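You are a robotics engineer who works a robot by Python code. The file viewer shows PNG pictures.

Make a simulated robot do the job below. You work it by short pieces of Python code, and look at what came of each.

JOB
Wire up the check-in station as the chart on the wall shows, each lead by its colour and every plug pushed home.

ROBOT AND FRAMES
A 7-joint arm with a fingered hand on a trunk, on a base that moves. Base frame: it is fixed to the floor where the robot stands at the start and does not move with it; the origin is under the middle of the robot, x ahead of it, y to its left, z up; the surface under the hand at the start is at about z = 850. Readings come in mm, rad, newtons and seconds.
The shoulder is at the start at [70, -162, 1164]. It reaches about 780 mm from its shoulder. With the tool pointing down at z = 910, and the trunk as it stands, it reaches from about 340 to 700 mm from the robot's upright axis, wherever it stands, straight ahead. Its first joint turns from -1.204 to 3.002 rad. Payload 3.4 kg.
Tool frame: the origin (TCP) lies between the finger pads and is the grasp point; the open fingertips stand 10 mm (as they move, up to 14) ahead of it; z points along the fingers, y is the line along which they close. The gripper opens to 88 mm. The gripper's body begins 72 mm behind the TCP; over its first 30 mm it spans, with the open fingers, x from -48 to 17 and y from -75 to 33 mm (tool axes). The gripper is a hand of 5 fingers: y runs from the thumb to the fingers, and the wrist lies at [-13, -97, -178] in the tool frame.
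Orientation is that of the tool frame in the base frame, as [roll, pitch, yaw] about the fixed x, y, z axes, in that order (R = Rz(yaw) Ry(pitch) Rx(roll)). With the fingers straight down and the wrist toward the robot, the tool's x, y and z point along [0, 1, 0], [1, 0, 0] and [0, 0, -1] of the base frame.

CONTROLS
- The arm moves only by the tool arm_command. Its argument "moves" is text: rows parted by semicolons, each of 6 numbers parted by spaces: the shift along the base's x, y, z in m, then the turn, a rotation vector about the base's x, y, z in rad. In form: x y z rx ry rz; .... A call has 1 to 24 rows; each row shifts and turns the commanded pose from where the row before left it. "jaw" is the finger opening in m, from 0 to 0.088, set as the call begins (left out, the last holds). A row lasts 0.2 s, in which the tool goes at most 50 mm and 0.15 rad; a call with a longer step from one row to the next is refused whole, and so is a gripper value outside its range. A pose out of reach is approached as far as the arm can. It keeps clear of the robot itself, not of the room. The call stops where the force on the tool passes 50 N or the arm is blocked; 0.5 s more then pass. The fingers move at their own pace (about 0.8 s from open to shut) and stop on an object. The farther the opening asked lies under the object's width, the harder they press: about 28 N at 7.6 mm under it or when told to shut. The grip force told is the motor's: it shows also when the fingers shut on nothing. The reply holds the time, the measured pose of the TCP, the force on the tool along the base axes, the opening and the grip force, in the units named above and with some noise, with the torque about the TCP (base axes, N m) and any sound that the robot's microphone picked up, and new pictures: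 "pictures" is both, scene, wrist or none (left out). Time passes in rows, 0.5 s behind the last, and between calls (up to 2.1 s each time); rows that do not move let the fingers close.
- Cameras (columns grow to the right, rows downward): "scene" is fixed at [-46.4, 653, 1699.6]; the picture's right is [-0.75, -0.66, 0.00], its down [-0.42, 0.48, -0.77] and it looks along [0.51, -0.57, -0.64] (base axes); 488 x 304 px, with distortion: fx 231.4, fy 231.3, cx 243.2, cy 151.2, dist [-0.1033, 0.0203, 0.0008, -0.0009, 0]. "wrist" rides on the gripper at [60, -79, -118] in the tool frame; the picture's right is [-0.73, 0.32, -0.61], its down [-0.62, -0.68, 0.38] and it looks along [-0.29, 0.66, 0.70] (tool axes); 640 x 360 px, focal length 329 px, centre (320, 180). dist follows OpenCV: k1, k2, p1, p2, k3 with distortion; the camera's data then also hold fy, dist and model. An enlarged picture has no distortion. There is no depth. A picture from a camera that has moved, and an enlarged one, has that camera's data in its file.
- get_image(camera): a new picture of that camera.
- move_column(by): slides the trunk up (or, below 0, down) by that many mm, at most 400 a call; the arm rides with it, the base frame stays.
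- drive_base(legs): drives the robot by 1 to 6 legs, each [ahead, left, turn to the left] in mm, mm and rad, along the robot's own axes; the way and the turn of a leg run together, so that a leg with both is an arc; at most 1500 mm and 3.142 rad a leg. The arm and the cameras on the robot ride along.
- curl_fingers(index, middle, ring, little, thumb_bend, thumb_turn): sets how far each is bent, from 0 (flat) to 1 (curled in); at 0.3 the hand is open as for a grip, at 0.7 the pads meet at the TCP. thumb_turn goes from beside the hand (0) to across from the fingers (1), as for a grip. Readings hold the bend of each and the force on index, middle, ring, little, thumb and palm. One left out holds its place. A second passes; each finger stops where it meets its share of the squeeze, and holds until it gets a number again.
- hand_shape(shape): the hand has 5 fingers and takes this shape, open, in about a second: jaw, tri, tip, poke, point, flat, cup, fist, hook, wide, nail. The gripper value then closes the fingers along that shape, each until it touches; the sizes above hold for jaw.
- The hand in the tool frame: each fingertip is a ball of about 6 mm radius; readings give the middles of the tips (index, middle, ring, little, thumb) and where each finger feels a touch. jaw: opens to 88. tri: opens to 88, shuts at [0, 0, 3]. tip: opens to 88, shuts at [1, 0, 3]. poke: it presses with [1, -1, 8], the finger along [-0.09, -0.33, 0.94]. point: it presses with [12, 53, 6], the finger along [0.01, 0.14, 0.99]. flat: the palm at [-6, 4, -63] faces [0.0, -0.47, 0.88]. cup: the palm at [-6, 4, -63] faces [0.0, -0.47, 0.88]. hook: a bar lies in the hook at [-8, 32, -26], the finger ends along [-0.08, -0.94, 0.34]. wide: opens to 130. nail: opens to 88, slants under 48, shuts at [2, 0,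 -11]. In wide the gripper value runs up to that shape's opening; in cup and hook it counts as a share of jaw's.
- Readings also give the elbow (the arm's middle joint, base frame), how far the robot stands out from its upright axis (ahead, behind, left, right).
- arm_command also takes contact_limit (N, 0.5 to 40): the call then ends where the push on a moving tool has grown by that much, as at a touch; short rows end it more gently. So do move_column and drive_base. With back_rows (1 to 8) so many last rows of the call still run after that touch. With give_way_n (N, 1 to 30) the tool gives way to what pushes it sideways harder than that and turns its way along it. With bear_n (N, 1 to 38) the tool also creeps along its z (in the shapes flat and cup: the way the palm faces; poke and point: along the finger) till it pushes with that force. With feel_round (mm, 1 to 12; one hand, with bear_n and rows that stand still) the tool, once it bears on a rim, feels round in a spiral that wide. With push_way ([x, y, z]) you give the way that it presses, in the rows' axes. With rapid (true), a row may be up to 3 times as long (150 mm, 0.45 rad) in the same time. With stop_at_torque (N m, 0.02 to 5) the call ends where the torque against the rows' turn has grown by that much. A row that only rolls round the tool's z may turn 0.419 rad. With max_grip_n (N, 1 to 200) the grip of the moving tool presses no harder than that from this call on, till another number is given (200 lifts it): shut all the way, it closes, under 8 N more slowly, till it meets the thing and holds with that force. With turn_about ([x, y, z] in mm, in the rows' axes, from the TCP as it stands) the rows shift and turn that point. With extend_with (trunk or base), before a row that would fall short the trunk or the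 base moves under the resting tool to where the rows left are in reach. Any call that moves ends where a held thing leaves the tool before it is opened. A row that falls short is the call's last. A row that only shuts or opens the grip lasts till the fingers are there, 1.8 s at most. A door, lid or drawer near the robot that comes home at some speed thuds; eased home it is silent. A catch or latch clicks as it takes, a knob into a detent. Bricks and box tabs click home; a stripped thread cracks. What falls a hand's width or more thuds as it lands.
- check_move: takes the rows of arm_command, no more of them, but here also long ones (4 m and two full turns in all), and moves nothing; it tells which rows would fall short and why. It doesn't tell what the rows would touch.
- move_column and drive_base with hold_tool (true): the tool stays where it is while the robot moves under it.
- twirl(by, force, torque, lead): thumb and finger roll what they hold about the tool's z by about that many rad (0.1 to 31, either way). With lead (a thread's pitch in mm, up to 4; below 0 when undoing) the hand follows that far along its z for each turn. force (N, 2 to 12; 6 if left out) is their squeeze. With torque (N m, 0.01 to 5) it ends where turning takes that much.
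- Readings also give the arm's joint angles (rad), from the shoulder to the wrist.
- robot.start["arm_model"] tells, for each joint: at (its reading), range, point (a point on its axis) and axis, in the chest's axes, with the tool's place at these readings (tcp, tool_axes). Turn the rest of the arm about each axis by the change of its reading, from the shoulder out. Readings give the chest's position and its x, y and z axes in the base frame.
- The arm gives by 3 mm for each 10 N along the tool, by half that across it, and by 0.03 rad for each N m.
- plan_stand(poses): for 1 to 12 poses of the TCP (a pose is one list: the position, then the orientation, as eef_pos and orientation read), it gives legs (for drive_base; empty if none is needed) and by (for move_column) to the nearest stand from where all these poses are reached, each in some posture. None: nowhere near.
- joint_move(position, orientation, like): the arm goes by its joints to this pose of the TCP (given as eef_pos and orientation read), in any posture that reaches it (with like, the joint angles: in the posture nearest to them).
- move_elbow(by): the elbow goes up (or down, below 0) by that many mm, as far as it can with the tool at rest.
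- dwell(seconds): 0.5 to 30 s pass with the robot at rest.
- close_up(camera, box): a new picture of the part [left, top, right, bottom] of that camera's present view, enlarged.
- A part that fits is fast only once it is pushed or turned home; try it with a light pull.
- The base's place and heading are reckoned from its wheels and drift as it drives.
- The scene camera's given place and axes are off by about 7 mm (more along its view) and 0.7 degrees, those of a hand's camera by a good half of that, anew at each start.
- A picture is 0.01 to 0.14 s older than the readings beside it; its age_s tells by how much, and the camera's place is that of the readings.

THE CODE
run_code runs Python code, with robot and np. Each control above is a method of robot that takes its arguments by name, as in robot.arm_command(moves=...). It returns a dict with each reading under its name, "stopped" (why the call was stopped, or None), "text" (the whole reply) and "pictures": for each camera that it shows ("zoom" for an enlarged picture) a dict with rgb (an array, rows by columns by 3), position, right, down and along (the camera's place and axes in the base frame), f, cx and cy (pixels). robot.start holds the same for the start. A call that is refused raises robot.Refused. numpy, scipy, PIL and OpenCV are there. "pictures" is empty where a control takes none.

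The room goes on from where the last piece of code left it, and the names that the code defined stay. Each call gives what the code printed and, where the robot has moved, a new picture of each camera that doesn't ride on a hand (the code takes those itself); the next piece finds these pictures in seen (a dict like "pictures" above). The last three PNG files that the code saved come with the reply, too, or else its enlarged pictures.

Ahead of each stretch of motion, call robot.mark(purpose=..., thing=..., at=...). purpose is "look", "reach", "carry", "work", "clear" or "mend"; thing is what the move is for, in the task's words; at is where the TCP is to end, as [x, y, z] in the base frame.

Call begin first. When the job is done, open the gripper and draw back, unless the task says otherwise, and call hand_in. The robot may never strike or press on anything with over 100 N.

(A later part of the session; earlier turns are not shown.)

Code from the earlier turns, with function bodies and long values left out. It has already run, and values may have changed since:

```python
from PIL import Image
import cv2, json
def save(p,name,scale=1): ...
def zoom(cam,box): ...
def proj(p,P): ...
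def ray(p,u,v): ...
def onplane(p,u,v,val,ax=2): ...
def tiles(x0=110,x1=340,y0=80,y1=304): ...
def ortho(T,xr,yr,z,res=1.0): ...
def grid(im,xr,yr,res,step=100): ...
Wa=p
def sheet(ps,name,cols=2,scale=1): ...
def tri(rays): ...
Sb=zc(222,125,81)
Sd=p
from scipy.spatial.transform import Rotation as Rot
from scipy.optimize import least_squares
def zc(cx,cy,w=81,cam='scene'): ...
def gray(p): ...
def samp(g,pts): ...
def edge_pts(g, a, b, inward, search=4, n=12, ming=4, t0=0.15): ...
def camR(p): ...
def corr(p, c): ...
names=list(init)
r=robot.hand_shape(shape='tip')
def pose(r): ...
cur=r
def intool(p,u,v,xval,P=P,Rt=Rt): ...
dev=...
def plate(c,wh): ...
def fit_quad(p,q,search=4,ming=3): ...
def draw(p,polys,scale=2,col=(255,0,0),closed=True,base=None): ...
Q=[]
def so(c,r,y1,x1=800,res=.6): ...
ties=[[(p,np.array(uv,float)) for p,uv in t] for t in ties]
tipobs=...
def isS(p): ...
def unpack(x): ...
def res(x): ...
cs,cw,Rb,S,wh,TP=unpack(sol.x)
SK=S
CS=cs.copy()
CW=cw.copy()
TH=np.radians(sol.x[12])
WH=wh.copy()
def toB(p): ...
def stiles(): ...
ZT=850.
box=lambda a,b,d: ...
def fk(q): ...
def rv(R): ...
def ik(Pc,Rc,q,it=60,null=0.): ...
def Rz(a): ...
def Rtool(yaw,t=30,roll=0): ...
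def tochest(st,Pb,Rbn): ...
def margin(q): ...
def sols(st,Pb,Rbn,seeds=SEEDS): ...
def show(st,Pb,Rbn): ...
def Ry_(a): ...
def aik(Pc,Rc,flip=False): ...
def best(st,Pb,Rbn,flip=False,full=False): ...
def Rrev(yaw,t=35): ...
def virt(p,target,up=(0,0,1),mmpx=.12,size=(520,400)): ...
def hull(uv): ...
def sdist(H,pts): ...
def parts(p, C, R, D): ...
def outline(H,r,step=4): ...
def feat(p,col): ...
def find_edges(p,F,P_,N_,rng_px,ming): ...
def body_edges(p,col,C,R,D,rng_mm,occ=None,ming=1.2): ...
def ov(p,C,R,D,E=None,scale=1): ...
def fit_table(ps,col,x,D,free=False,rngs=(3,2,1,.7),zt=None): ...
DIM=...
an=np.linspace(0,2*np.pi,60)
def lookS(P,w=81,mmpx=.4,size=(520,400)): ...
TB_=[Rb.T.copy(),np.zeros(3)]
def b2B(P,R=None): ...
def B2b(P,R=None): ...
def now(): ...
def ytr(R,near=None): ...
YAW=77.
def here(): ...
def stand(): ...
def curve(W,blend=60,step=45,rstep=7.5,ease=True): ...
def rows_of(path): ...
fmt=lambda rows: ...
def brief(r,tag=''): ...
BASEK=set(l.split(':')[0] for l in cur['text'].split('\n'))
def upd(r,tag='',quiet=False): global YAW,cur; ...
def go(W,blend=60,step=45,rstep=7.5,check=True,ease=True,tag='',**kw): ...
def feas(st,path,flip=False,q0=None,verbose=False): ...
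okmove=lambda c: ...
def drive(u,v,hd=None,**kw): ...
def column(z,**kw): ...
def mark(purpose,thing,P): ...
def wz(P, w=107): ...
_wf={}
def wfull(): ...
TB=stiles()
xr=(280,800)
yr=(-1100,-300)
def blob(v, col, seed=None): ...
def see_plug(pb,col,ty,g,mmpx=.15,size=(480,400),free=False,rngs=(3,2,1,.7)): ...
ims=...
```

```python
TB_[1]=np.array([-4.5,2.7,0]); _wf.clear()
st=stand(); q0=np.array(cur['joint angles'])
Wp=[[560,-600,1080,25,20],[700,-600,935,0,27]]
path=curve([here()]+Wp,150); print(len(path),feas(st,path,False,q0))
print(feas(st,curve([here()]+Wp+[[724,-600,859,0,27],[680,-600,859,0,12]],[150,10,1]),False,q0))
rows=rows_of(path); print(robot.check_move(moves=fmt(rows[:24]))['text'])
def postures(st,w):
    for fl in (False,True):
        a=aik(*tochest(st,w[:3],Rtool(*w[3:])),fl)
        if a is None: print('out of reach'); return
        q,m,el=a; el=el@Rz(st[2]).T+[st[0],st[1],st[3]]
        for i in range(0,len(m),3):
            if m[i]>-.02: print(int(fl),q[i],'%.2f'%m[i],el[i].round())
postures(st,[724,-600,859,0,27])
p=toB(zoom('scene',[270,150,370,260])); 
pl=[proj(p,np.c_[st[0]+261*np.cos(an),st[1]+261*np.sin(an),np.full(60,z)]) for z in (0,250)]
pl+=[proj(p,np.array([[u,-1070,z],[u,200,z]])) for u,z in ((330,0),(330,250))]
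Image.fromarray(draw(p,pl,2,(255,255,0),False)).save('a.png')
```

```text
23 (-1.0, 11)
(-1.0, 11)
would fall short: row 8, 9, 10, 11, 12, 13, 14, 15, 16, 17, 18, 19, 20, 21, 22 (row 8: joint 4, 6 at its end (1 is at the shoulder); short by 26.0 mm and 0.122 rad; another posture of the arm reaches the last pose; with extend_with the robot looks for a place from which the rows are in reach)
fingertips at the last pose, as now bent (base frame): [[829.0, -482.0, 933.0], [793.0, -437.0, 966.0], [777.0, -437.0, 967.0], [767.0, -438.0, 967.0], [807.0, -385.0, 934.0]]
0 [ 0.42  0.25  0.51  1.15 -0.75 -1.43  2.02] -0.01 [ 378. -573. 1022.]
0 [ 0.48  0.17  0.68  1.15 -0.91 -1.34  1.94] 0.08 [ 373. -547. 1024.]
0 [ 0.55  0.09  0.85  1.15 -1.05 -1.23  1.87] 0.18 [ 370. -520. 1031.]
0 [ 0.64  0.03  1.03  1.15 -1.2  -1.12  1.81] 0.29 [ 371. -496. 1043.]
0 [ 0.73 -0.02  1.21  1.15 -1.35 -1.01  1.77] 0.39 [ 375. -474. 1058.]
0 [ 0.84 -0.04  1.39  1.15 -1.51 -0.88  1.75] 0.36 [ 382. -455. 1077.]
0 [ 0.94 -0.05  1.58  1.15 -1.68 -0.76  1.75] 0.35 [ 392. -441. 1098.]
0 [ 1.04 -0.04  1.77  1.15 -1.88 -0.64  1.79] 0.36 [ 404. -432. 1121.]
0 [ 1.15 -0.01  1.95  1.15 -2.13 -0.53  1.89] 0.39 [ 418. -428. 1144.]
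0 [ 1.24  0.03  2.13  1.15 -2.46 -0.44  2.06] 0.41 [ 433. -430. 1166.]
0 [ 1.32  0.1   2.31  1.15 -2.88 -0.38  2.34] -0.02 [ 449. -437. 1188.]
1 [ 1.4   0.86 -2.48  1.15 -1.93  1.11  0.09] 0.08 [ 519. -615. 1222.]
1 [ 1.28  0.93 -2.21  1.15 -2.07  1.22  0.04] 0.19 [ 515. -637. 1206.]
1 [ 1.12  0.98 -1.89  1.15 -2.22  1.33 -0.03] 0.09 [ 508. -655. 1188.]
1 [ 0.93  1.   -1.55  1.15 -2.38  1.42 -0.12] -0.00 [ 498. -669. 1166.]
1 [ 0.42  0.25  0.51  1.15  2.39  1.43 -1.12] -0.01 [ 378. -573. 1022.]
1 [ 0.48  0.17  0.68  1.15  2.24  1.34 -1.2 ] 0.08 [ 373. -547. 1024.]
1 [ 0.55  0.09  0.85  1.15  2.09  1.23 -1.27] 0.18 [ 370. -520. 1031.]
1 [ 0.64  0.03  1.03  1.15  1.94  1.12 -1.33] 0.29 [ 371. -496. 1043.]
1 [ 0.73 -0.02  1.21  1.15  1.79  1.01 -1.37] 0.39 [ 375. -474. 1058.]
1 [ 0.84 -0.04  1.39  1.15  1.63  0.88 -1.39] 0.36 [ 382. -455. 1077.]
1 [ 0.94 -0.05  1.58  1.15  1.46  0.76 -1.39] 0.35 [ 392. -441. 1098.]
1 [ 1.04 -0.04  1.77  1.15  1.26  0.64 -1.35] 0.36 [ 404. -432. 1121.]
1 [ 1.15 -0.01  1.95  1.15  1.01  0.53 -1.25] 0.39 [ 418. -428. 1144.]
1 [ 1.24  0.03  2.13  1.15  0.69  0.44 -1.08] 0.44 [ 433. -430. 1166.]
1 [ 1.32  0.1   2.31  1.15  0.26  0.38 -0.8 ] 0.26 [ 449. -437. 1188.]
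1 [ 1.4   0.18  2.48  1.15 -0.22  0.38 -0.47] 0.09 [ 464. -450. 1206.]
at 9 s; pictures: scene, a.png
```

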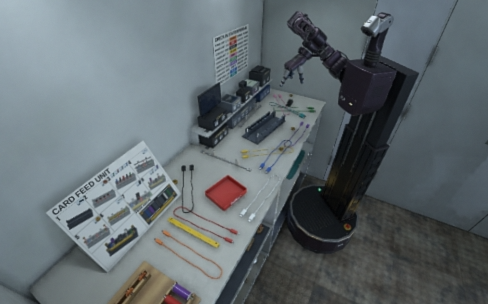

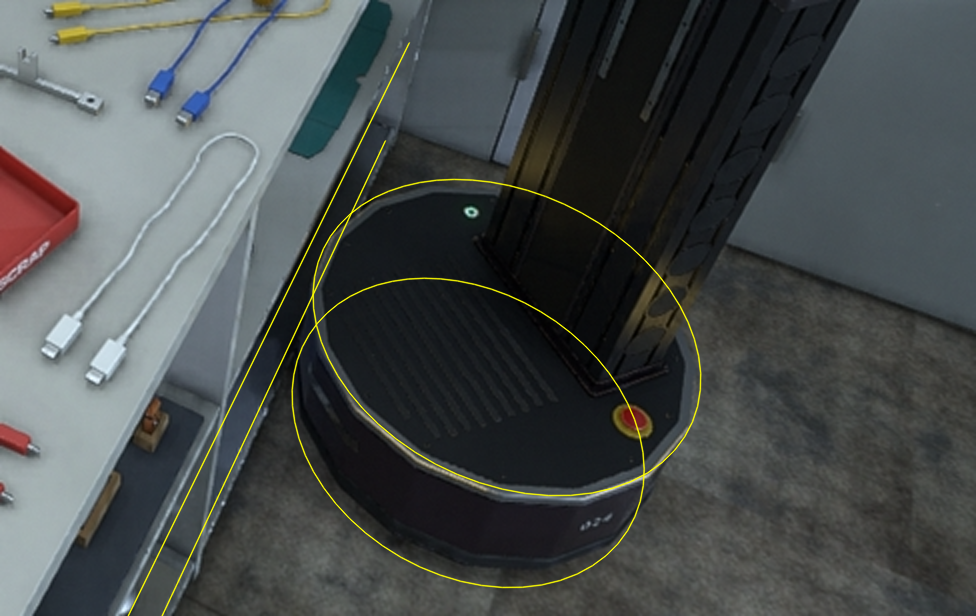

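```python
def seg(a,b,r0,r1,n=5): return [np.r_[np.array(a)+(np.array(b)-np.array(a))*t,r0+(r1-r0)*t] for t in np.linspace(0,1,n)]
def hand(w):
    f=w/88; L=lambda c,o:np.array(c)+(np.array(o)-np.array(c))*f; H={}
    tip,dip,pip=L((0,6,3),(0,49.5,2.3)),L((1.5,11,-11),(1.5,43.6,-11.5)),L((3,18,-30),(3,36,-31.5))
    H['itip']=[np.r_[tip,6]]; H['index']=seg(tip,dip,6,7.5,4)[1:]+seg(dip,pip,7.5,8.5)+seg(pip,(6,23,-70),8.5,10,7)
    tip,j2,j1=L((0,-6,3),(0,-50,1.6)),L((0,-13,-14),(0,-48.6,-15.8)),L((0,-24,-44),(0,-40.5,-45.6))
    H['ttip']=[np.r_[tip,6]]; H['thumb']=seg(tip,j2,6,8,4)[1:]+seg(j2,j1,8,10,6)+seg(j1,(3,-35,-90),13,15,6)
    H['curl']=[]
    for x,z,xt in ((-9,-25,-8),(-23,-31,-21),(-37,-37,-31)):
        H['curl']+=seg((x-1,23,-70),(x,26,z-1),10,8,6)+seg((x,26,z-1),((x+xt)/2,3,z),8,7.5)+seg(((x+xt)/2,3,z),(xt,-6,z-12),7.5,6,3)
    H['palm']=sum([seg((x,18,-76),(x,-55,-128),14,18,8) for x in (-34,-16,2)],[])
    H['wrist']=seg((-13,-64,-134),(-13,-97,-178),35,46,4)
    H['cam']=[np.array([62,-83,-123,19.]),np.array([66,-92,-133,19.])]
    return {k:np.array(v) for k,v in H.items()}
def bx(u0,u1,v0,v1,h0,h1): return (np.array([(u0+u1)/2,(v0+v1)/2,ZT+(h0+h1)/2]),np.abs(np.array([u1-u0,v1-v0,h1-h0]))/2,np.eye(3))
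def obx(u,v,du,dv,h,yaw): return (np.array([u,v,ZT+h/2]),np.array([du,dv,h])/2,Rz(yaw))
ENV={'table':bx(295,900,-1075,900,-30,0),'pu':bx(742.8,850,-181,-352,0,71),'comp':bx(742.8,850,-401,-738,0,71),'switch':bx(742.8,850,-815,-998,0,71),'shelf':bx(748,880,-150,-1040,90,98),
'upper':bx(757.8,860,-212,-830,98,170),'printer':bx(757.8,880,-865,-1025,98,215),'monitor':bx(800,830,-195,-390,170,310),'camhead':bx(775,830,-600,-655,170,235),'wall':bx(-500,900,-1075,-1200,-850,1500),'back':bx(880,1000,-1100,900,0,1500),
'frame':obx(563,-505,121,326,48,-9.4),'pinA':obx(622,-362,6,6,71,0),'pinB':obx(574,-648,6,6,71,0),'pinC':obx(546,-350,6,6,71,0),'pinD':obx(498,-636,6,6,71,0),'pinE':obx(636,-400,5,5,60,0),'pinF':obx(598,-625,5,5,60,0),
'rail1':obx(625,-127,308,8,9,0),'r1f1':obx(551,-127,20,6,44,0),'r1f2':obx(699,-127,20,6,44,0),'tray':obx(505,72,150,140,32,-15),'sink':obx(535,-900,36,100,32,0),'nut1':obx(390,-355,22,22,14,0),'nut2':obx(397,-582,22,22,14,0),'nut3':obx(565,-1022,22,22,14,0),'nut4':obx(757,133,22,22,14,0),'ybar':obx(517,305,256,20,8,0),'poster':bx(684,880,165,560,0,260),'partsboard':bx(335,600,492,800,0,50)}
def setrail(u,v,yaw=0):
    for k,(dv,du,w,h) in {'rail':(0,7,308,9),'fork1':(74,6,20,44),'fork2':(-74,6,20,44),'rpin':(0,4,4,20)}.items():
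        c=Rz(yaw)@[0,dv,0]; ENV[k]=obx(u+c[0],v+c[1],du,w,h,yaw)
setrail(714,-600)
def clear(path,w,skip=(),n=4,dense=True):
    path=np.atleast_2d(np.array([np.r_[p,np.zeros(6-len(p))] for p in path],float))
    if dense and len(path)>1: path=np.vstack([np.linspace(a,b,4,endpoint=False) for a,b in zip(path[:-1],path[1:])]+[path[-1]])
    H=hand(w); Rs=np.array([Rtool(*p[3:]) for p in path]); out=[]
    for hk,S_ in H.items():
        X=path[:,None,:3]+np.einsum('nij,kj->nki',Rs,S_[:,:3])
        for ek,(c,e,R) in ENV.items():
            if ek in skip or (ek=='table' and hk in('itip','ttip','index','thumb')): continue
            q=np.abs((X-c)@R)-e; d=np.linalg.norm(np.maximum(q,0),axis=2)+np.minimum(q.max(2),0)-S_[:,3]
            out.append((round(float(d.min()),1),hk,ek))
    return sorted(out)[:n]
for yaw,t in ((30,25),(45,20),(45,28),(55,25),(180,-33),(165,-35),(195,-35)):
    A=[728,-600,859,yaw,t];B=[682,-600,859,yaw,t]
    print(yaw,t,feas(st,curve([here(),[600,-600,1050,yaw+10,t],[720,-600,930,yaw,t],A,B],[150,10,1]),False,q0),clear([A,B],0,('rail','rpin')))
```

```text
30 25 (-0.45, array([ 1.3 ,  1.17, -2.26,  1.6 ,  0.57, -1.13,  3.13])) [(4.6, 'index', 'comp'), (4.7, 'itip', 'comp'), (10.4, 'curl', 'comp'), (10.7, 'ttip', 'comp')]
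45 20 (-1.0, 9) [(-1.2, 'index', 'comp'), (0.7, 'curl', 'comp'), (0.9, 'curl', 'fork2'), (3.8, 'itip', 'comp')]
45 28 (-1.0, 8) [(-0.4, 'curl', 'fork2'), (1.7, 'index', 'comp'), (2.7, 'curl', 'comp'), (3.6, 'itip', 'comp')]
55 25 (-0.25, array([ 1.49,  1.24, -2.59,  1.65,  0.19, -0.84,  3.12])) [(-6.6, 'curl', 'fork2'), (-3.5, 'curl', 'comp'), (-2.7, 'index', 'comp'), (3.2, 'itip', 'comp')]
180 -33 (-0.16, array([-0.22,  1.33, -0.48,  1.41,  2.76, -0.13, -2.31])) [(-3.5, 'curl', 'comp'), (7.2, 'itip', 'comp'), (7.2, 'ttip', 'comp'), (9.6, 'index', 'comp')]
165 -35 (-0.35, array([ 0.09,  1.4 , -0.92,  1.55, -0.52, -0.27,  1.24])) [(-15.7, 'cam', 'pinB'), (-8.2, 'curl', 'comp'), (5.6, 'itip', 'comp'), (7.2, 'cam', 'frame')]
195 -35 (-0.19, array([-0.03,  1.34, -0.7 ,  1.25,  3.02, -0.43, -2.72])) [(1.7, 'curl', 'comp'), (5.6, 'ttip', 'comp'), (7.5, 'thumb', 'comp'), (8.7, 'itip', 'comp')]
at 9 s; pictures: none, as the robot has not moved
```

```python
def hand_mask(p,uv,pad=1.,keys=None,pose_=None,w=None):
    P,R=now() if pose_ is None else pose_; H=hand(cur['grip_width'] if w is None else w); m=np.zeros(len(uv),bool)
    d=np.asarray(p['along'])+((uv[:,0]-p['cx'])/p['f'])[:,None]*np.asarray(p['right'])+((uv[:,1]-p['cy'])/p['f'])[:,None]*np.asarray(p['down']); d/=np.linalg.norm(d,axis=1)[:,None]
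    for k,S_ in H.items():
        if k in('cam','wrist') or (keys and k not in keys): continue
        X=P+S_[:,:3]@R.T-p['position']; t=d@X.T; dist=np.sqrt(np.maximum((X*X).sum(1)[None]-t*t,0))
        m|=((dist<S_[:,3][None]+pad)&(t>0)).any(1)
    return m
def rect(pb,c,half=(30,24),res=.25):
    v,z=np.meshgrid(-(np.arange(-half[0],half[0],res)+res/2),-(np.arange(-half[1],half[1],res)+res/2))
    uv=proj(pb,c+np.stack([0*v,v,z],-1)).astype(np.float32)-.5
    return cv2.remap(gray(pb),uv[...,0],uv[...,1],cv2.INTER_LINEAR,borderMode=cv2.BORDER_REPLICATE)
VIEWS=[]   # one per robot pose: dict(stand, obs=[(pic,name,edges)])
STAND=1; STT={0:np.zeros(3),1:np.array([-4.5,2.7,0.])}; STC={0:np.zeros(2),1:np.array(cur['robot x, y, heading'][:2])}
def slim(p): return {k:v for k,v in p.items() if k not in('rgb','g','F','valid')}
def collect(search=8,only=None,dmax=620,store=True,show=None,skip=()):
    f=toB(wfull()); obs=[]; ims=[]; offs={}
    for k in (only or names):
        if k in skip: continue
        c=SK[k]; d=c-f['position']; dist=np.linalg.norm(d)
        if d@f['along']<50 or dist>dmax or d[0]/dist<.25: continue
        q=proj(f,plate(c,WH))
        if q[:,0].min()<2 or q[:,0].max()>638 or q[:,1].min()<2 or q[:,1].max()>358: continue
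        if hand_mask(f,q,-1).sum()>1: continue
        ext=np.ptp(q,axis=0); z=wz(c,max(107,ext[0]*1.4,ext[1]*1.35*16/9)); pb=toB(z)
        g=rect(pb,c,(WH[0]/2+3+search,WH[1]/2+3+search)); T=np.zeros((int((WH[1]+6)*4),int((WH[0]+6)*4)),np.float32); T[12:-12,12:-12]=1
        M=np.ones_like(T); M[12+14:-12-14,12+14:-12-14]=0; M[:8]=0
        mt=cv2.matchTemplate(g,T,cv2.TM_CCOEFF_NORMED,mask=M); mt[~np.isfinite(mt)]=0; _,sc,_,loc=cv2.minMaxLoc(mt)
        off=-np.array([0,loc[0]-(mt.shape[1]-1)/2,loc[1]-(mt.shape[0]-1)/2])/4
        if sc<.5: continue
        r_=fit_quad(pb,proj(pb,plate(c+off,WH)),max(3,.8*pb['f']/dist),1.)
        if r_ is None: continue
        X=np.array([onplane(pb,*uv,c[0],0) for uv in r_[0]]); dev_=X-X.mean(0)-plate(np.zeros(3),WH)
        if np.abs(dev_).max()>.7+dist*.001: continue
        obs.append((slim(z),k,r_[0])); offs[k]=(X.mean(0)-c)[1:].round(1); ims.append(cv2.resize(draw(pb,[r_[0]],1),None,fx=.5,fy=.5,interpolation=cv2.INTER_AREA))
    print('plates',{k:list(map(float,v)) for k,v in offs.items()})
    if store and obs: VIEWS.append(dict(stand=STAND,obs=obs,tcp=pose(cur)))
    if show and ims: sheet(ims,show,4)
    return obs
VIEWS.append(dict(stand=0,obs=[(slim(p),k,q) for p,k,q in Q if p is Wa and k not in('5V','sV')],tcp=pose(robot.start)))
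SQ=[(slim(p),k,q) for p,k,q in Q if p is not Wa]
collect(show='a.png')
def allq(st,w):
    out=[]
    for fl in (False,True):
        a=aik(*tochest(st,w[:3],Rtool(*w[3:])),fl)
        if a is None: return None
        out.append(a)
    q=np.vstack([a[0] for a in out]); m=np.concatenate([a[1] for a in out]); el=np.vstack([a[2] for a in out])@Rz(st[2]).T+[st[0],st[1],st[3]]
    m=np.where((el[:,2]>1020)&(el[:,1]>-990),m,-1); return q,m,el
def dp(st,path,q0=None,jump=.55):
    # backward pass: best worst-case margin from each posture at the first pose
    V=None
    for w in path[::-1]:
        a=allq(st,w)
        if a is None: return None
        q,m,el=a
        V=m if V is None else np.minimum(m,np.where(np.abs(q[:,None]-prev[None]).max(2)<jump,V[None],-1).max(1)); prev=q
    return q,V
def jpath(st,q0,q1,n=25):
    out=[];near=YAW
    for t in np.linspace(0,1,n):
        p,R,pts,_=fk(q0+(q1-q0)*t); Rh=Rz(st[2]); P=Rh@(p+[1.4,1.1,0])+[st[0],st[1],st[3]]; y=ytr(Rh@R,near); near=y[0]
        out.append(np.r_[P,y,Rh@pts[3]+[st[0],st[1],st[3]]])
    return np.array(out)
def choose(path,st=None,q0=None,top=4,wm=2.):
    st=st or stand(); q0=np.array(cur['joint angles']) if q0 is None else q0; a=dp(st,path)
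    if a is None: print('out of reach'); return []
    q,V=a; cost=np.abs(q-q0).max(1)*.5+np.linalg.norm(q-q0,axis=1)*.3-wm*np.minimum(V,.5)+100*(V<.03); out=[]
    for i in np.argsort(cost):
        if V[i]<.03 or len(out)>=top: break
        if all(np.abs(q[i]-o).max()>.7 for o in out):
            out.append(q[i]); J=jpath(st,q0,q[i]); L=np.linspace(J[0,:3],J[-1,:3],len(J))
            print(len(out)-1,q[i],'m %.2f'%V[i],'dq %.1f'%np.abs(q[i]-q0).max(),'off %.0f'%np.linalg.norm(J[:,:3]-L,axis=1).max(),'zmin %.0f'%J[:,2].min(),'elb z %.0f v %.0f'%(J[:,8].min(),J[:,7].min()),clear(J[:,:6],30,n=1,dense=False))
    return out
A=[726,-600,859,180,-36,0];B=[680,-600,859,180,-22,0]; Hv=[700,-600,945,180,-36,0]
print(clear([Hv,[718,-600,900,180,-36,0],A,B],20,('rail',),6))
c=choose(curve([Hv,A,B],5))
for W in ([Hv],[[520,-520,1150,160,-10],Hv],[[450,-560,1100,150,-30],Hv]):
    path=curve([here()]+W,200); print(len(path),robot.check_move(moves=fmt(rows_of(path)))['text'].split('\n')[0])
```

```text
plates {}
[(1.2, 'curl', 'comp'), (6.9, 'curl', 'rpin'), (7.2, 'cam', 'frame'), (7.9, 'itip', 'rpin'), (8.0, 'ttip', 'rpin'), (8.2, 'index', 'rpin')]
0 [-0.44  0.99  0.44  1.6   1.39 -0.7  -1.34] m 0.71 dq 2.9 off 237 zmin 945 elb z 1096 v -829 [(40.2, 'itip', 'shelf')]
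1 [-0.63  1.2   0.34  1.6  -1.56  0.44  1.84] m 0.53 dq 3.2 off 291 zmin 946 elb z 1126 v -843 [(40.1, 'itip', 'shelf')]
2 [-0.12  0.63  0.68  1.6  -2.04  1.16  1.61] m 0.26 dq 3.7 off 455 zmin 945 elb z 1041 v -756 [(40.1, 'itip', 'shelf')]
3 [-1.08  1.46  0.47  1.6   2.22 -0.13 -1.68] m 0.07 dq 3.5 off 177 zmin 946 elb z 1149 v -835 [(40.2, 'itip', 'shelf')]
16 every row is in reach
17 every row is in reach
17 would fall short: row 4, 5, 6, 7, 8, 9, 10 (row 4: joint 4 at its end (1 is at the shoulder); short by 29.0 mm and 0.052 rad; another posture of the arm reaches the last pose; with extend_with the robot looks for a place from which the rows are in reach)
at 9 s; pictures: scene
```

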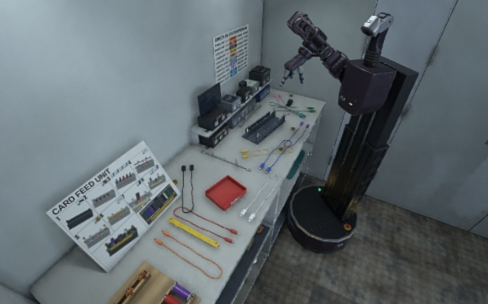

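```python
Hv=[690,-600,965,180,-36,0]
full=curve([here(),Hv,[722,-600,890,180,-37,0],[725,-600,859,180,-37,0],B],[20,10,1],step=50,rstep=8.4,ease=False); print(len(full),robot.check_move(moves=fmt(rows_of(full)))['text'].split('\n')[0])
mid=(here()+np.array(Hv))/2
collect(dmax=700)
go([Hv],jaw=0.02)
print(cur['fingertips'],cur['elbow'])
save(wfull(),'a.png',2); collect(show='b.png')
```

```text
17 would fall short: row 13, 14 (row 13: joint 3 at its end (1 is at the shoulder); short by 34.0 mm and 0.0 rad; another posture of the arm reaches the last pose; with extend_with the robot looks for a place from which the rows are in reach)
plates {}
 t=13 [ 687.3 -605.3  964.   179.9  -36.     0.1] F [-0.   1.2  0.9] w 20.6 gf 0.0 q [ 1.63  1.73 -2.22  1.71  1.79 -0.14 -1.24]  joints allow a turn about the tool's z of: [0.0, -2.793]
[[0.4, 15.5, 2.8], [-6.8, -2.5, -39.4], [-20.5, -6.2, -46.2], [-30.9, -7.1, -52.1], [-0.3, -16.9, 1.9]] [606.7, -732.2, 1264.4]
plates {}
at 13 s; pictures: scene, a.png
```

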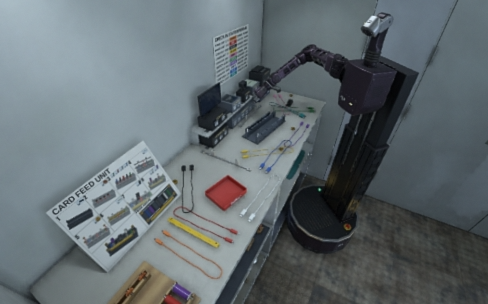

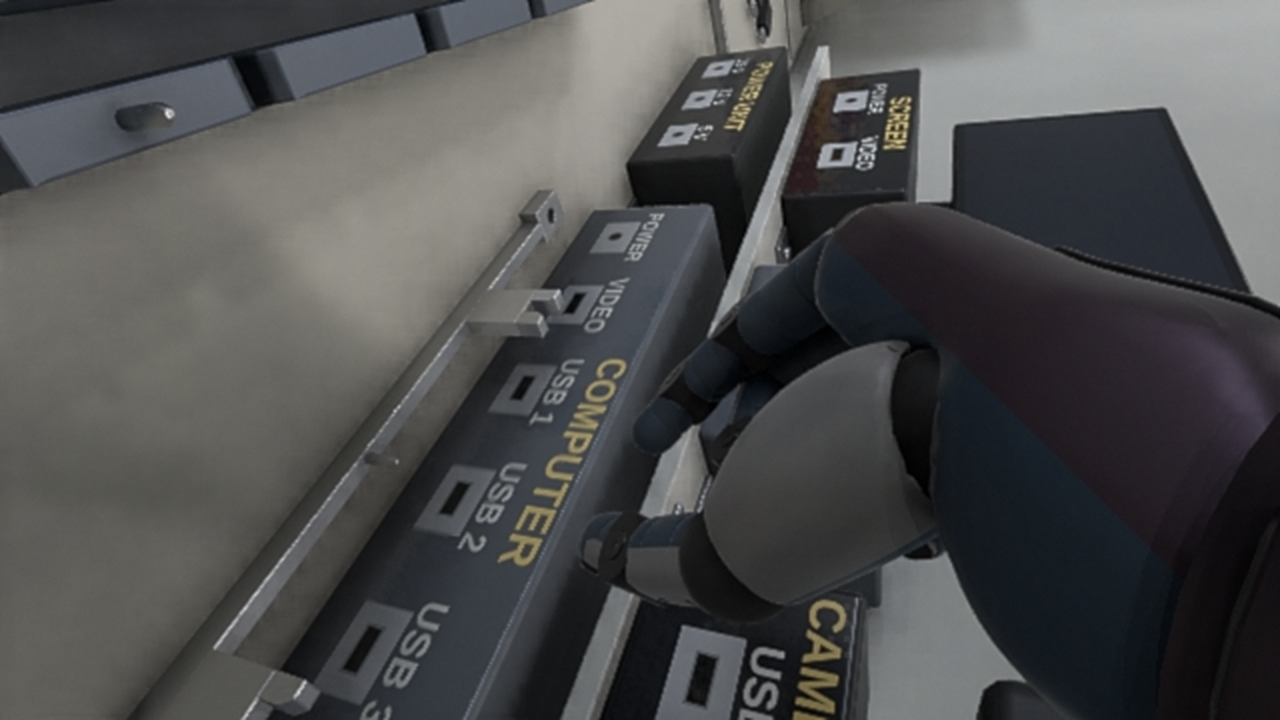

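```python
f=toB(wfull())
Image.fromarray(draw(f,[proj(f,plate(SK[k],WH)) for k in names if (SK[k]-f['position'])@f['along']>50],2)).save('a.png')
c=SK['U2']; pb=toB(wz(c)); search=8
g=rect(pb,c,(WH[0]/2+3+search,WH[1]/2+3+search)); Image.fromarray(g.astype(np.uint8)).save('b.png')
q=proj(f,plate(c,WH)); print(q,hand_mask(f,q,-1), g.dtype)
T=np.zeros((int((WH[1]+6)*4),int((WH[0]+6)*4)),np.float32); T[12:-12,12:-12]=1
M=np.ones_like(T); M[12+14:-12-14,12+14:-12-14]=0; M[:8]=0
mt=cv2.matchTemplate(g,T,cv2.TM_CCOEFF_NORMED,mask=M); print(cv2.minMaxLoc(mt))
print(cur['text'])
```

```text
[[241.62 246.08]
 [221.67 280.17]
 [198.95 275.28]
 [219.97 242.63]] [False False False False] float32
(-0.13994890451431274, 0.735237181186676, (22, 20), (0, 30))
time_s: 12.7
eef_pos: [808.4, -441.3, 964.0]
orientation: [-3.14, 0.629, -2.921]
ft_force: [-0.3, 1.2, 0.9]
moment: [-0.01, -0.03, -0.01]
grip_width: 20.6
gripper_force: 0.0
shape: tip
bend: [0.61, 0.93, 0.95, 0.96, 0.61, 1.0]
finger forces: [0.1, 0.0, 0.0, 0.0, 0.0, 0.1]
fingertips: [[0.4, 15.5, 2.8], [-6.8, -2.5, -39.4], [-20.5, -6.2, -46.2], [-30.9, -7.1, -52.1], [-0.3, -16.9, 1.9]]
joint angles: [1.632, 1.726, -2.215, 1.71, 1.792, -0.136, -1.243]
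elbow: [606.7, -732.2, 1264.4]
joints allow a turn about the tool's z of: [0.0, -2.793]
trunk travel left (down, up): [-766.0, 174.0]
robot x, y, heading: [176.1, -537.8, 1.051]
stands out: [428.0, 261.0, 261.0, 552.0]
chest position: [178.7, -538.1, 1281.3]
chest axes: [[0.4963, 0.8682, 0.0002], [-0.8682, 0.4963, 0.0026], [0.0021, -0.0015, 1.0]]
at 13 s; pictures: a.png, b.png
```

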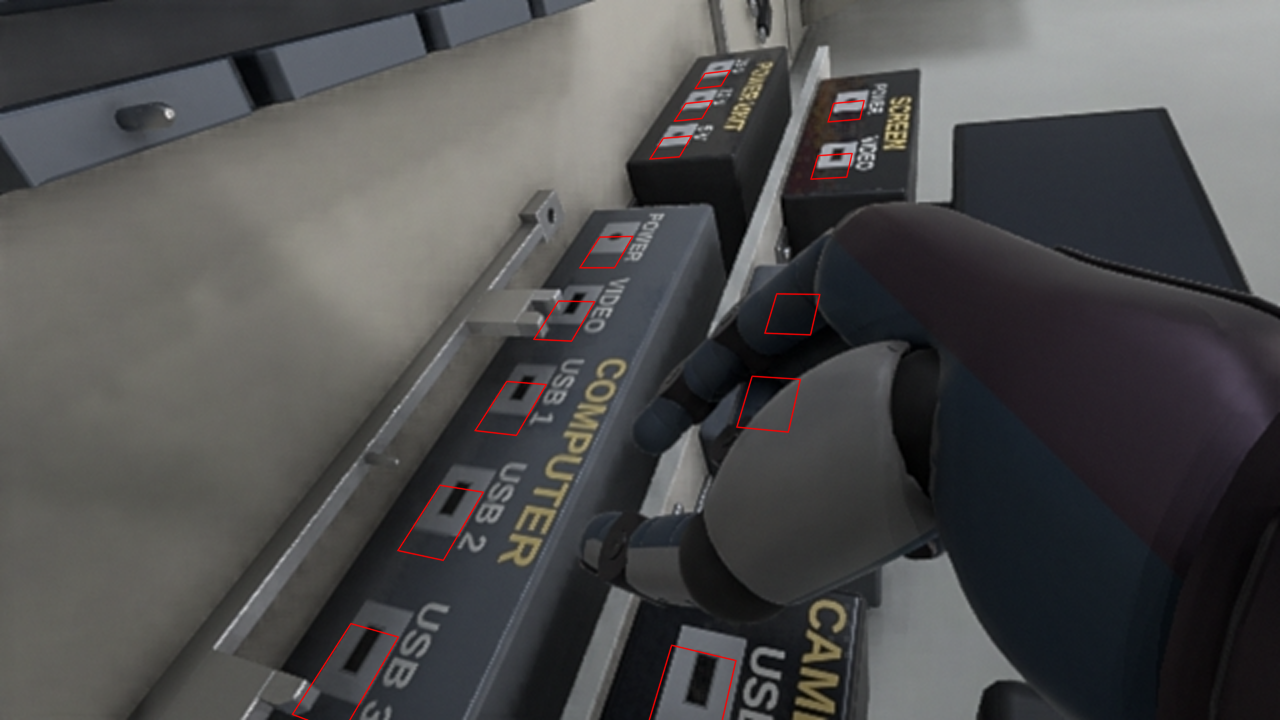

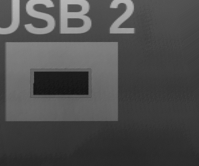

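```python
BASEK.add("joints allow a turn about the tool's z of")
obs=collect(search=24,show='b.png')
def standT(s,x,TH):
    # base frame -> bench for stand s: x=(du,dv,mrad) about the robot's axis
    R0=Rot.from_euler('z',-TH).as_matrix(); Rd=Rot.from_euler('z',x[2]/1000).as_matrix(); c=R0@np.r_[STC[s],0]
    return Rd@R0,c-Rd@c+np.array([x[0],x[1],0])
def camB(p,c,T,noise=None):
    q=corr(p,c if noise is None else c+noise); R,t=T; q['position']=R@q['position']+t
    for a in('right','down','along'): q[a]=R@q[a]
    return q
def qres(p,c,wh,q):
    m=proj(p,plate(c,wh)); d=np.roll(m,-1,0)-m; n=np.c_[-d[:,1],d[:,0]]/np.linalg.norm(d,axis=1)[:,None]
    return np.r_[((q-m)*n).sum(1),((np.roll(q,-1,0)-m)*n).sum(1)]
from scipy.sparse import lil_matrix
TIES=[]
def bundle(maxviews=40):
    global CS,CW,TH,Rb,WH,SK
    V=VIEWS[-maxviews:] if len(VIEWS)>maxviews else VIEWS
    ss=sorted(set(v['stand'] for v in V)-{0}); dv=[[k for k in names if dev[k]==d][0] for d in range(8)]
    x0=np.r_[CS,CW,TH*1000,[SK[k][0] for k in dv],[SK[k][2] for k in dv],[SK[k][1] for k in names],WH,np.concatenate([STT[s] for s in ss]),np.zeros(6*len(V))]
    o=51+3*len(ss)
    def un(x):
        S={k:np.array([x[13+dev[k]],x[29+i],x[21+dev[k]]]) for i,k in enumerate(names)}
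        T={s:x[51+3*i:54+3*i] for i,s in enumerate(ss)}; T[0]=np.zeros(3); return S,T
    def glob(x):
        S,T=un(x); out=[x[:6]/[5,5,8,9,9,9],x[6:12]/[3,3,3,5,5,5],(x[13:16]-x[13:16].mean())/.5,(x[16:21]-x[16:21].mean())/.5,(x[21:24]-x[21:24].mean())/.5,(x[24:29]-x[24:29].mean())/.5,x[51:o]/30]
        T0=standT(0,T[0],x[12]/1000); cache={}
        for p,k,q in SQ:
            key=(p['cx'],p['cy'])
            if key not in cache: cache[key]=camB(p,x[:6],T0)
            out.append(qres(cache[key],S[k],x[49:51],q)/.4)
        for t in ties:
            rs=[ray(camB(slim(p),x[:6] if isS(p) else x[6:12],T0),*uv) for p,uv in t]; n=np.cross(rs[0][1],rs[1][1]); out.append([(rs[0][0]-rs[1][0])@n/np.linalg.norm(n)/2.])
        for p,uv,X,s in tipobs: out.append((proj(corr(slim(p),x[:6] if isS(p) else x[6:12]),X)-uv)/s)
        return np.concatenate(out)
    def vres(x,i):
        S,T=un(x); v=V[i]; nz=x[o+6*i:o+6*i+6]; c=camB(v['obs'][0][0],x[6:12],standT(v['stand'],T[v['stand']],x[12]/1000),nz); out=[nz/[.2,.2,.2,.7,.7,.7]]
        for p,k,q in v['obs']:
            c2=dict(c); c2['f'],c2['cx'],c2['cy']=p['f'],p['cx'],p['cy']; out.append(qres(c2,S[k],x[49:51],q)/.6)
        return np.concatenate(out)
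    f=lambda x:np.concatenate([glob(x)]+[vres(x,i) for i in range(len(V))])
    sizes=[len(glob(x0))]+[len(vres(x0,i)) for i in range(len(V))]; ed=np.cumsum([0]+sizes)
    def jac(x):
        f0=f(x); J=np.zeros((len(f0),len(x)))
        for j in range(o):
            y=x.copy(); y[j]+=1e-3; J[:,j]=(f(y)-f0)/1e-3
        for j in range(6):
            y=x.copy(); y[o+j::6]+=1e-3; d=(f(y)-f0)/1e-3
            for i in range(len(V)): J[ed[i+1]:ed[i+2],o+6*i+j]=d[ed[i+1]:ed[i+2]]
        return J
    so_=least_squares(f,x0,jac,loss='soft_l1',max_nfev=25); x=so_.x; S,T=un(x)
    sd=np.sqrt(np.diag(np.linalg.inv(so_.jac.T@so_.jac)))
    CS,CW,TH,WH,SK=x[:6],x[6:12],x[12]/1000,x[49:51],S; Rb=Rot.from_euler('z',TH).as_matrix(); STT.update(T)
    TB_[0],TB_[1]=standT(STAND,STT[STAND],TH); _wf.clear()
    print('CW',CW,'sd',sd[6:12],'\nCS',CS,'TH %.2f'%np.degrees(TH),'WH',WH,'u',x[13:21],'z',x[21:29],'sdz %.2f'%sd[22],'\nstand',STT[STAND],'rms',[round(float(np.sqrt(np.mean(so_.fun[a:b]**2))),2) for a,b in zip(ed[:-1],ed[1:])])
    print('v',x[29:49]); return x[o:].reshape(-1,6)
print(bundle())
```

```text
plates {'19V': [20.0, -0.6], '12V': [18.3, -0.5], '5V': [16.8, -0.4], 'cP': [13.4, -0.1], 'U1': [10.7, 0.2], 'U2': [9.4, 0.3], 'sP': [15.0, 1.4], 'sV': [13.2, 1.5]}
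CW [-2.32  2.44 -3.42  0.59 -1.14  5.46] sd [1.07 1.25 3.49 3.34 1.6  2.07] 
CS [ 1.02 -6.57  6.35 -8.83  7.56  3.23] TH 12.63 WH [27.32 19.26] u [737.76 737.78 737.83 753.7  753.75 753.76 753.79 753.8 ] z [877.05 877.07 877.12 973.32 973.35 973.36 973.38 973.4 ] sdz 1.30 
stand [-4.5   4.69 -2.89] rms [0.45, 0.22, 0.14]
v [-210.55 -262.65 -314.74 -427.96 -482.1  -536.3  -590.49 -644.21 -698.77 -842.9  -898.87 -955.12 -251.54 -323.7  -456.05 -510.21 -623.   -758.72 -903.11
 -975.3 ]
[[ 0.   -0.01 -0.01  0.12 -0.03  0.09]
 [-0.01 -0.    0.    0.02  0.04  0.07]]
at 13 s; pictures: b.png
```

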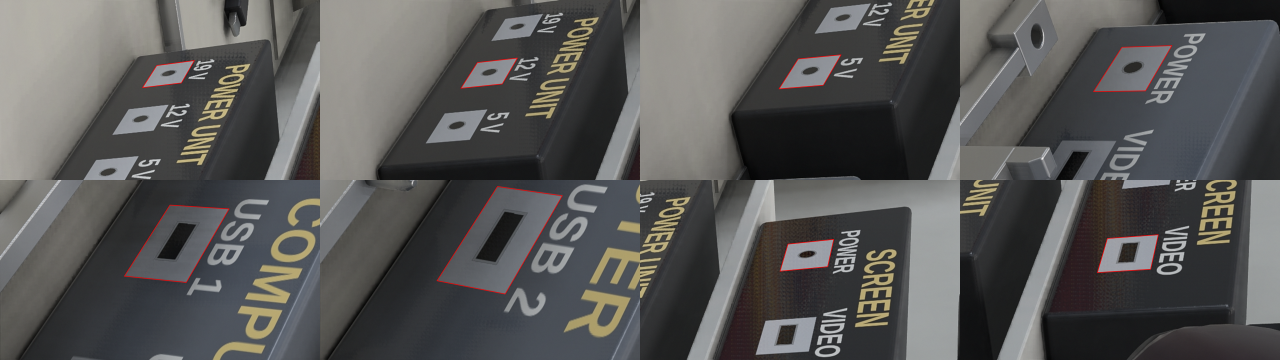

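```python
def shiftenv(d):
    for k,(c,e,R) in list(ENV.items()): ENV[k]=(c+d,e,R)
shiftenv(np.array([-5,6,0.]))
print(here())
h=here(); print(clear([h,h-[0,0,62,0,0,0]],20))
column(1220)
obs=collect(search=10,show='b.png'); bundle()
f=toB(wfull()); save(f,'a.png',2); print(here())
```

```text
[ 687.76 -604.49  964.    179.79  -36.04    0.07]
[(28.6, 'itip', 'rpin'), (32.8, 'index', 'rpin'), (35.5, 'ttip', 'fork2'), (35.7, 'thumb', 'fork2')]
column t=14 [ 687.2 -604.4  903.7  179.9  -36.     0.2] F [ 0.   0.  -0.2] w 20.6 gf 0.1 q [ 1.59  1.72 -2.18  1.71  1.82 -0.13 -1.26]  
plates {'19V': [0.3, -1.0], '12V': [0.2, -1.0], '5V': [0.1, -1.0], 'cP': [-0.1, -1.0], 'sP': [0.1, -0.9], 'sV': [-0.1, -1.0]}
CW [-2.79  2.33 -5.74  0.92 -1.14  4.83] sd [1.06 1.25 3.33 3.28 1.17 1.77] 
CS [ 0.87 -5.73  0.04 -8.8   7.37  2.59] TH 12.67 WH [27.48 19.37] u [738.57 738.6  738.64 754.61 754.63 754.64 754.67 754.67] z [876.23 876.23 876.29 973.07 973.08 973.09 973.11 973.13] sdz 1.31 
stand [-2.63  4.47 -3.28] rms [0.45, 0.23, 0.25, 0.22]
v [-210.44 -262.82 -315.19 -429.01 -483.5  -537.98 -592.52 -646.51 -701.38 -846.3  -902.6  -959.17 -251.62 -324.18 -457.19 -511.64 -625.04 -761.52 -906.73
 -979.33]
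[ 688.55 -605.36  903.7   179.86  -35.98    0.21]
at 14 s; pictures: scene, b.png, a.png
```

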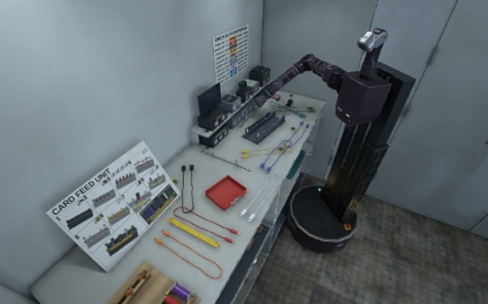

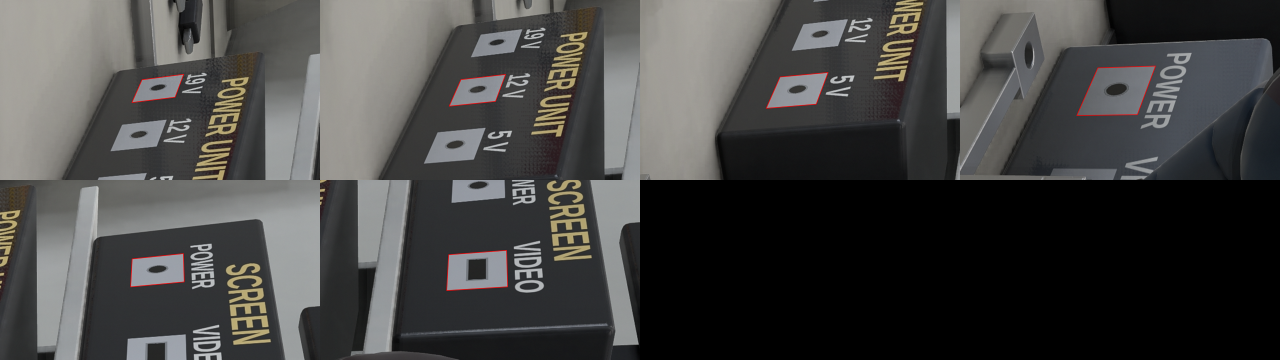

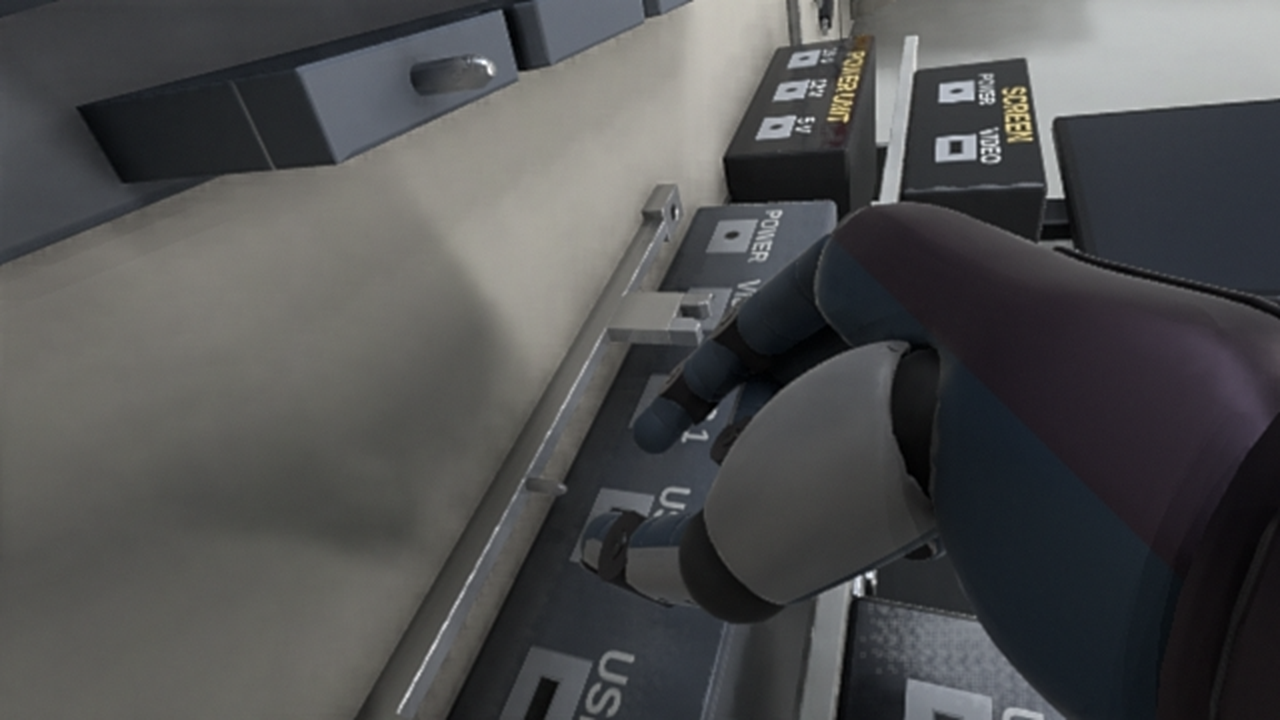

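```python
def vcam(i):
    v=VIEWS[i]; c=camB(v['obs'][0][0],CW,standT(v['stand'],STT[v['stand']],TH)); c['f'],c['cx'],c['cy']=329.4,320,180; return c
c1,c2=vcam(1),vcam(2)
for nm,a,b in [('small pin top',(170,113),(492,68)),('wall corner',(33,186),(338,163)),('rail pin top',(398,463),(565,489)),('rail pin base',(367,458),(530,484)),('end hole',(551,215),(674,212)),('PU corner R bottom',(627,166),(724,160)),('fork top R front',(537,337),(697,343)),('fork base R',(468,322),(609,330))]:
    print(nm,*tri([ray(c1,a[0]/2,a[1]/2),ray(c2,b[0]/2,b[1]/2)]))
SbB,SdB,WaB=toB(Sb),toB(Sd),camB(Wa,CW,standT(0,np.zeros(3),TH)); u0=SK['cP'][0]
print(onplane(SbB,484/2.5,738/2.5,u0,0),onplane(WaB,103/2,347/2,u0,0),onplane(SdB,482/2.5,660/2.5,u0,0))
for nm,(u,v) in [('endL hole',(675,564)),('endR hole',(1141,88)),('pin top',(923,279))]: print(nm,onplane(SdB,u/2.5,v/2.5,710,0))
save(lookS([690,-600,900],45,.45,(700,520)),'a.png',1.6)
```

```text
small pin top [ 590.28 -617.94  912.26] [0.11201749110025132, 0.11201749110030045]
wall corner [ 592.14 -636.56  900.96] [0.20667543788554993, 0.20667543788550044]
rail pin top [ 712.66 -597.9   870.11] [0.06225028410677162, 0.06225028410663423]
rail pin base [ 709.02 -600.17  860.93] [0.02566012524012172, 0.02566012524001194]
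end hole [ 710.69 -451.81  859.3 ] [0.13470803886112268, 0.13470803886124533]
PU corner R bottom [ 743.31 -342.26  849.91] [0.11481322856662199, 0.11481322856680108]
fork top R front [ 710.68 -536.33  893.29] [0.43744154597585877, 0.43744154597592677]
fork base R [ 710.47 -530.72  858.6 ] [0.2601955708578703, 0.2601955708579942]
[ 738.6  -177.42  854.29] [ 738.6  -179.01  852.86] [ 738.6  -398.2   853.84]
endL hole [ 710.   -451.53  861.95]
endR hole [ 710.   -741.35  863.07]
pin top [ 710.   -596.42  873.18]
at 14 s; pictures: a.png
```

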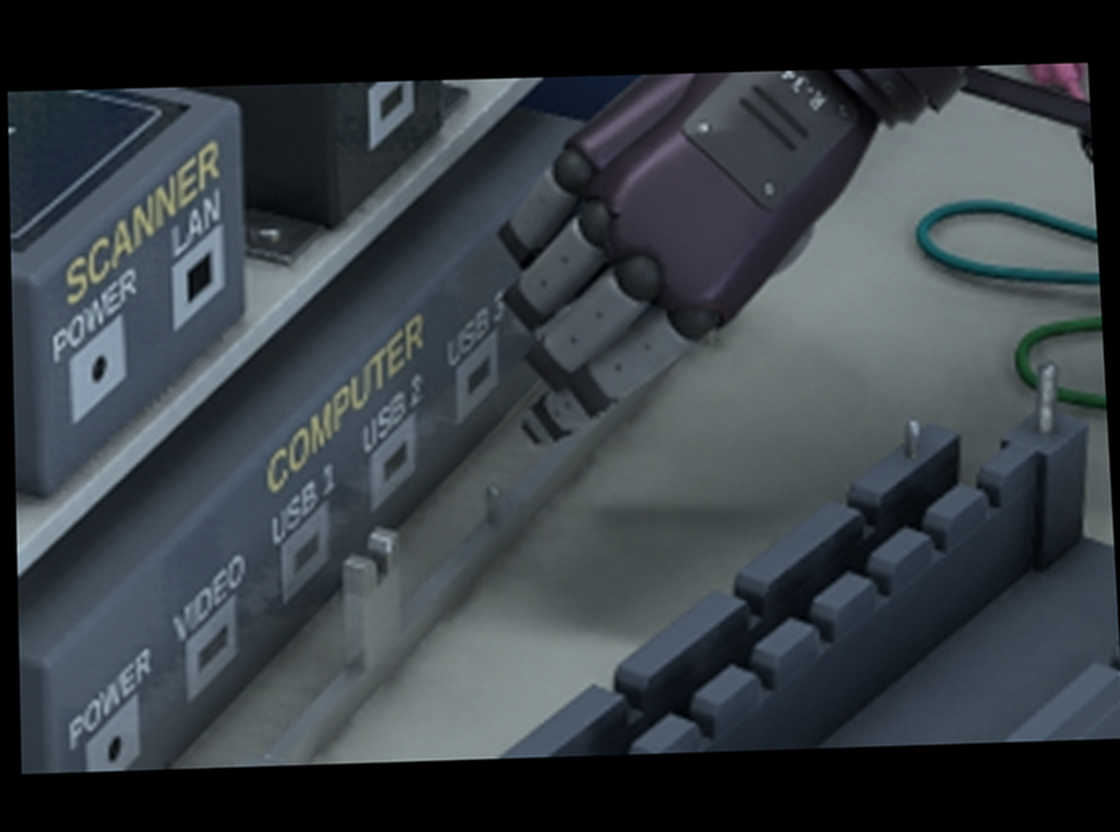

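```python
ZT=852.; shiftenv(np.array([.8,-2,2.])); setrail(710.5,-597)
Wp=[[722,-600,888,180,-38,0],[722,-600,868,180,-38,0]]
print(clear(curve([here()]+Wp+[[722,-600,860.5,180,-38,0]],15,step=10),20,n=5))
go(Wp,blend=15,step=20)
h=here()
r=go([[722,-600,856.5,180,-38,0]],step=2,ease=False,contact_limit=2.5); print(r['text'])
```

```text
[(-1.9, 'index', 'rail'), (-0.4, 'thumb', 'rail'), (2.8, 'curl', 'comp'), (3.7, 'itip', 'rail'), (3.7, 'ttip', 'rail')]
NOT MOVED: would fall short: row 3, 4 (row 3: joint 3 at its end (1 is at the shoulder); short by 14.0 mm and 0.0 rad; another posture of the arm reaches the last pose; with extend_with the robot looks for a place from which the rows are in reach)
fingertips at the last pose, as now bent (base frame): [[836.0, -411.0, 866.0], [820.0, -433.0, 903.0], [827.0, -435.0, 918.0], [832.0, -435.0, 928.0], [843.0, -442.0, 867.0]]
Traceback (most recent call last):
  File "code29", line 5, in <module>
    go(Wp,blend=15,step=20)
    ~~^^^^^^^^^^^^^^^^^^^^^
  File "code18", line 53, in go
    if not okmove(c): print('NOT MOVED:',c); raise RuntimeError('check')
                                             ^^^^^^^^^^^^^^^^^^^^^^^^^^^
RuntimeError: check
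at 14 s; pictures: scene
```

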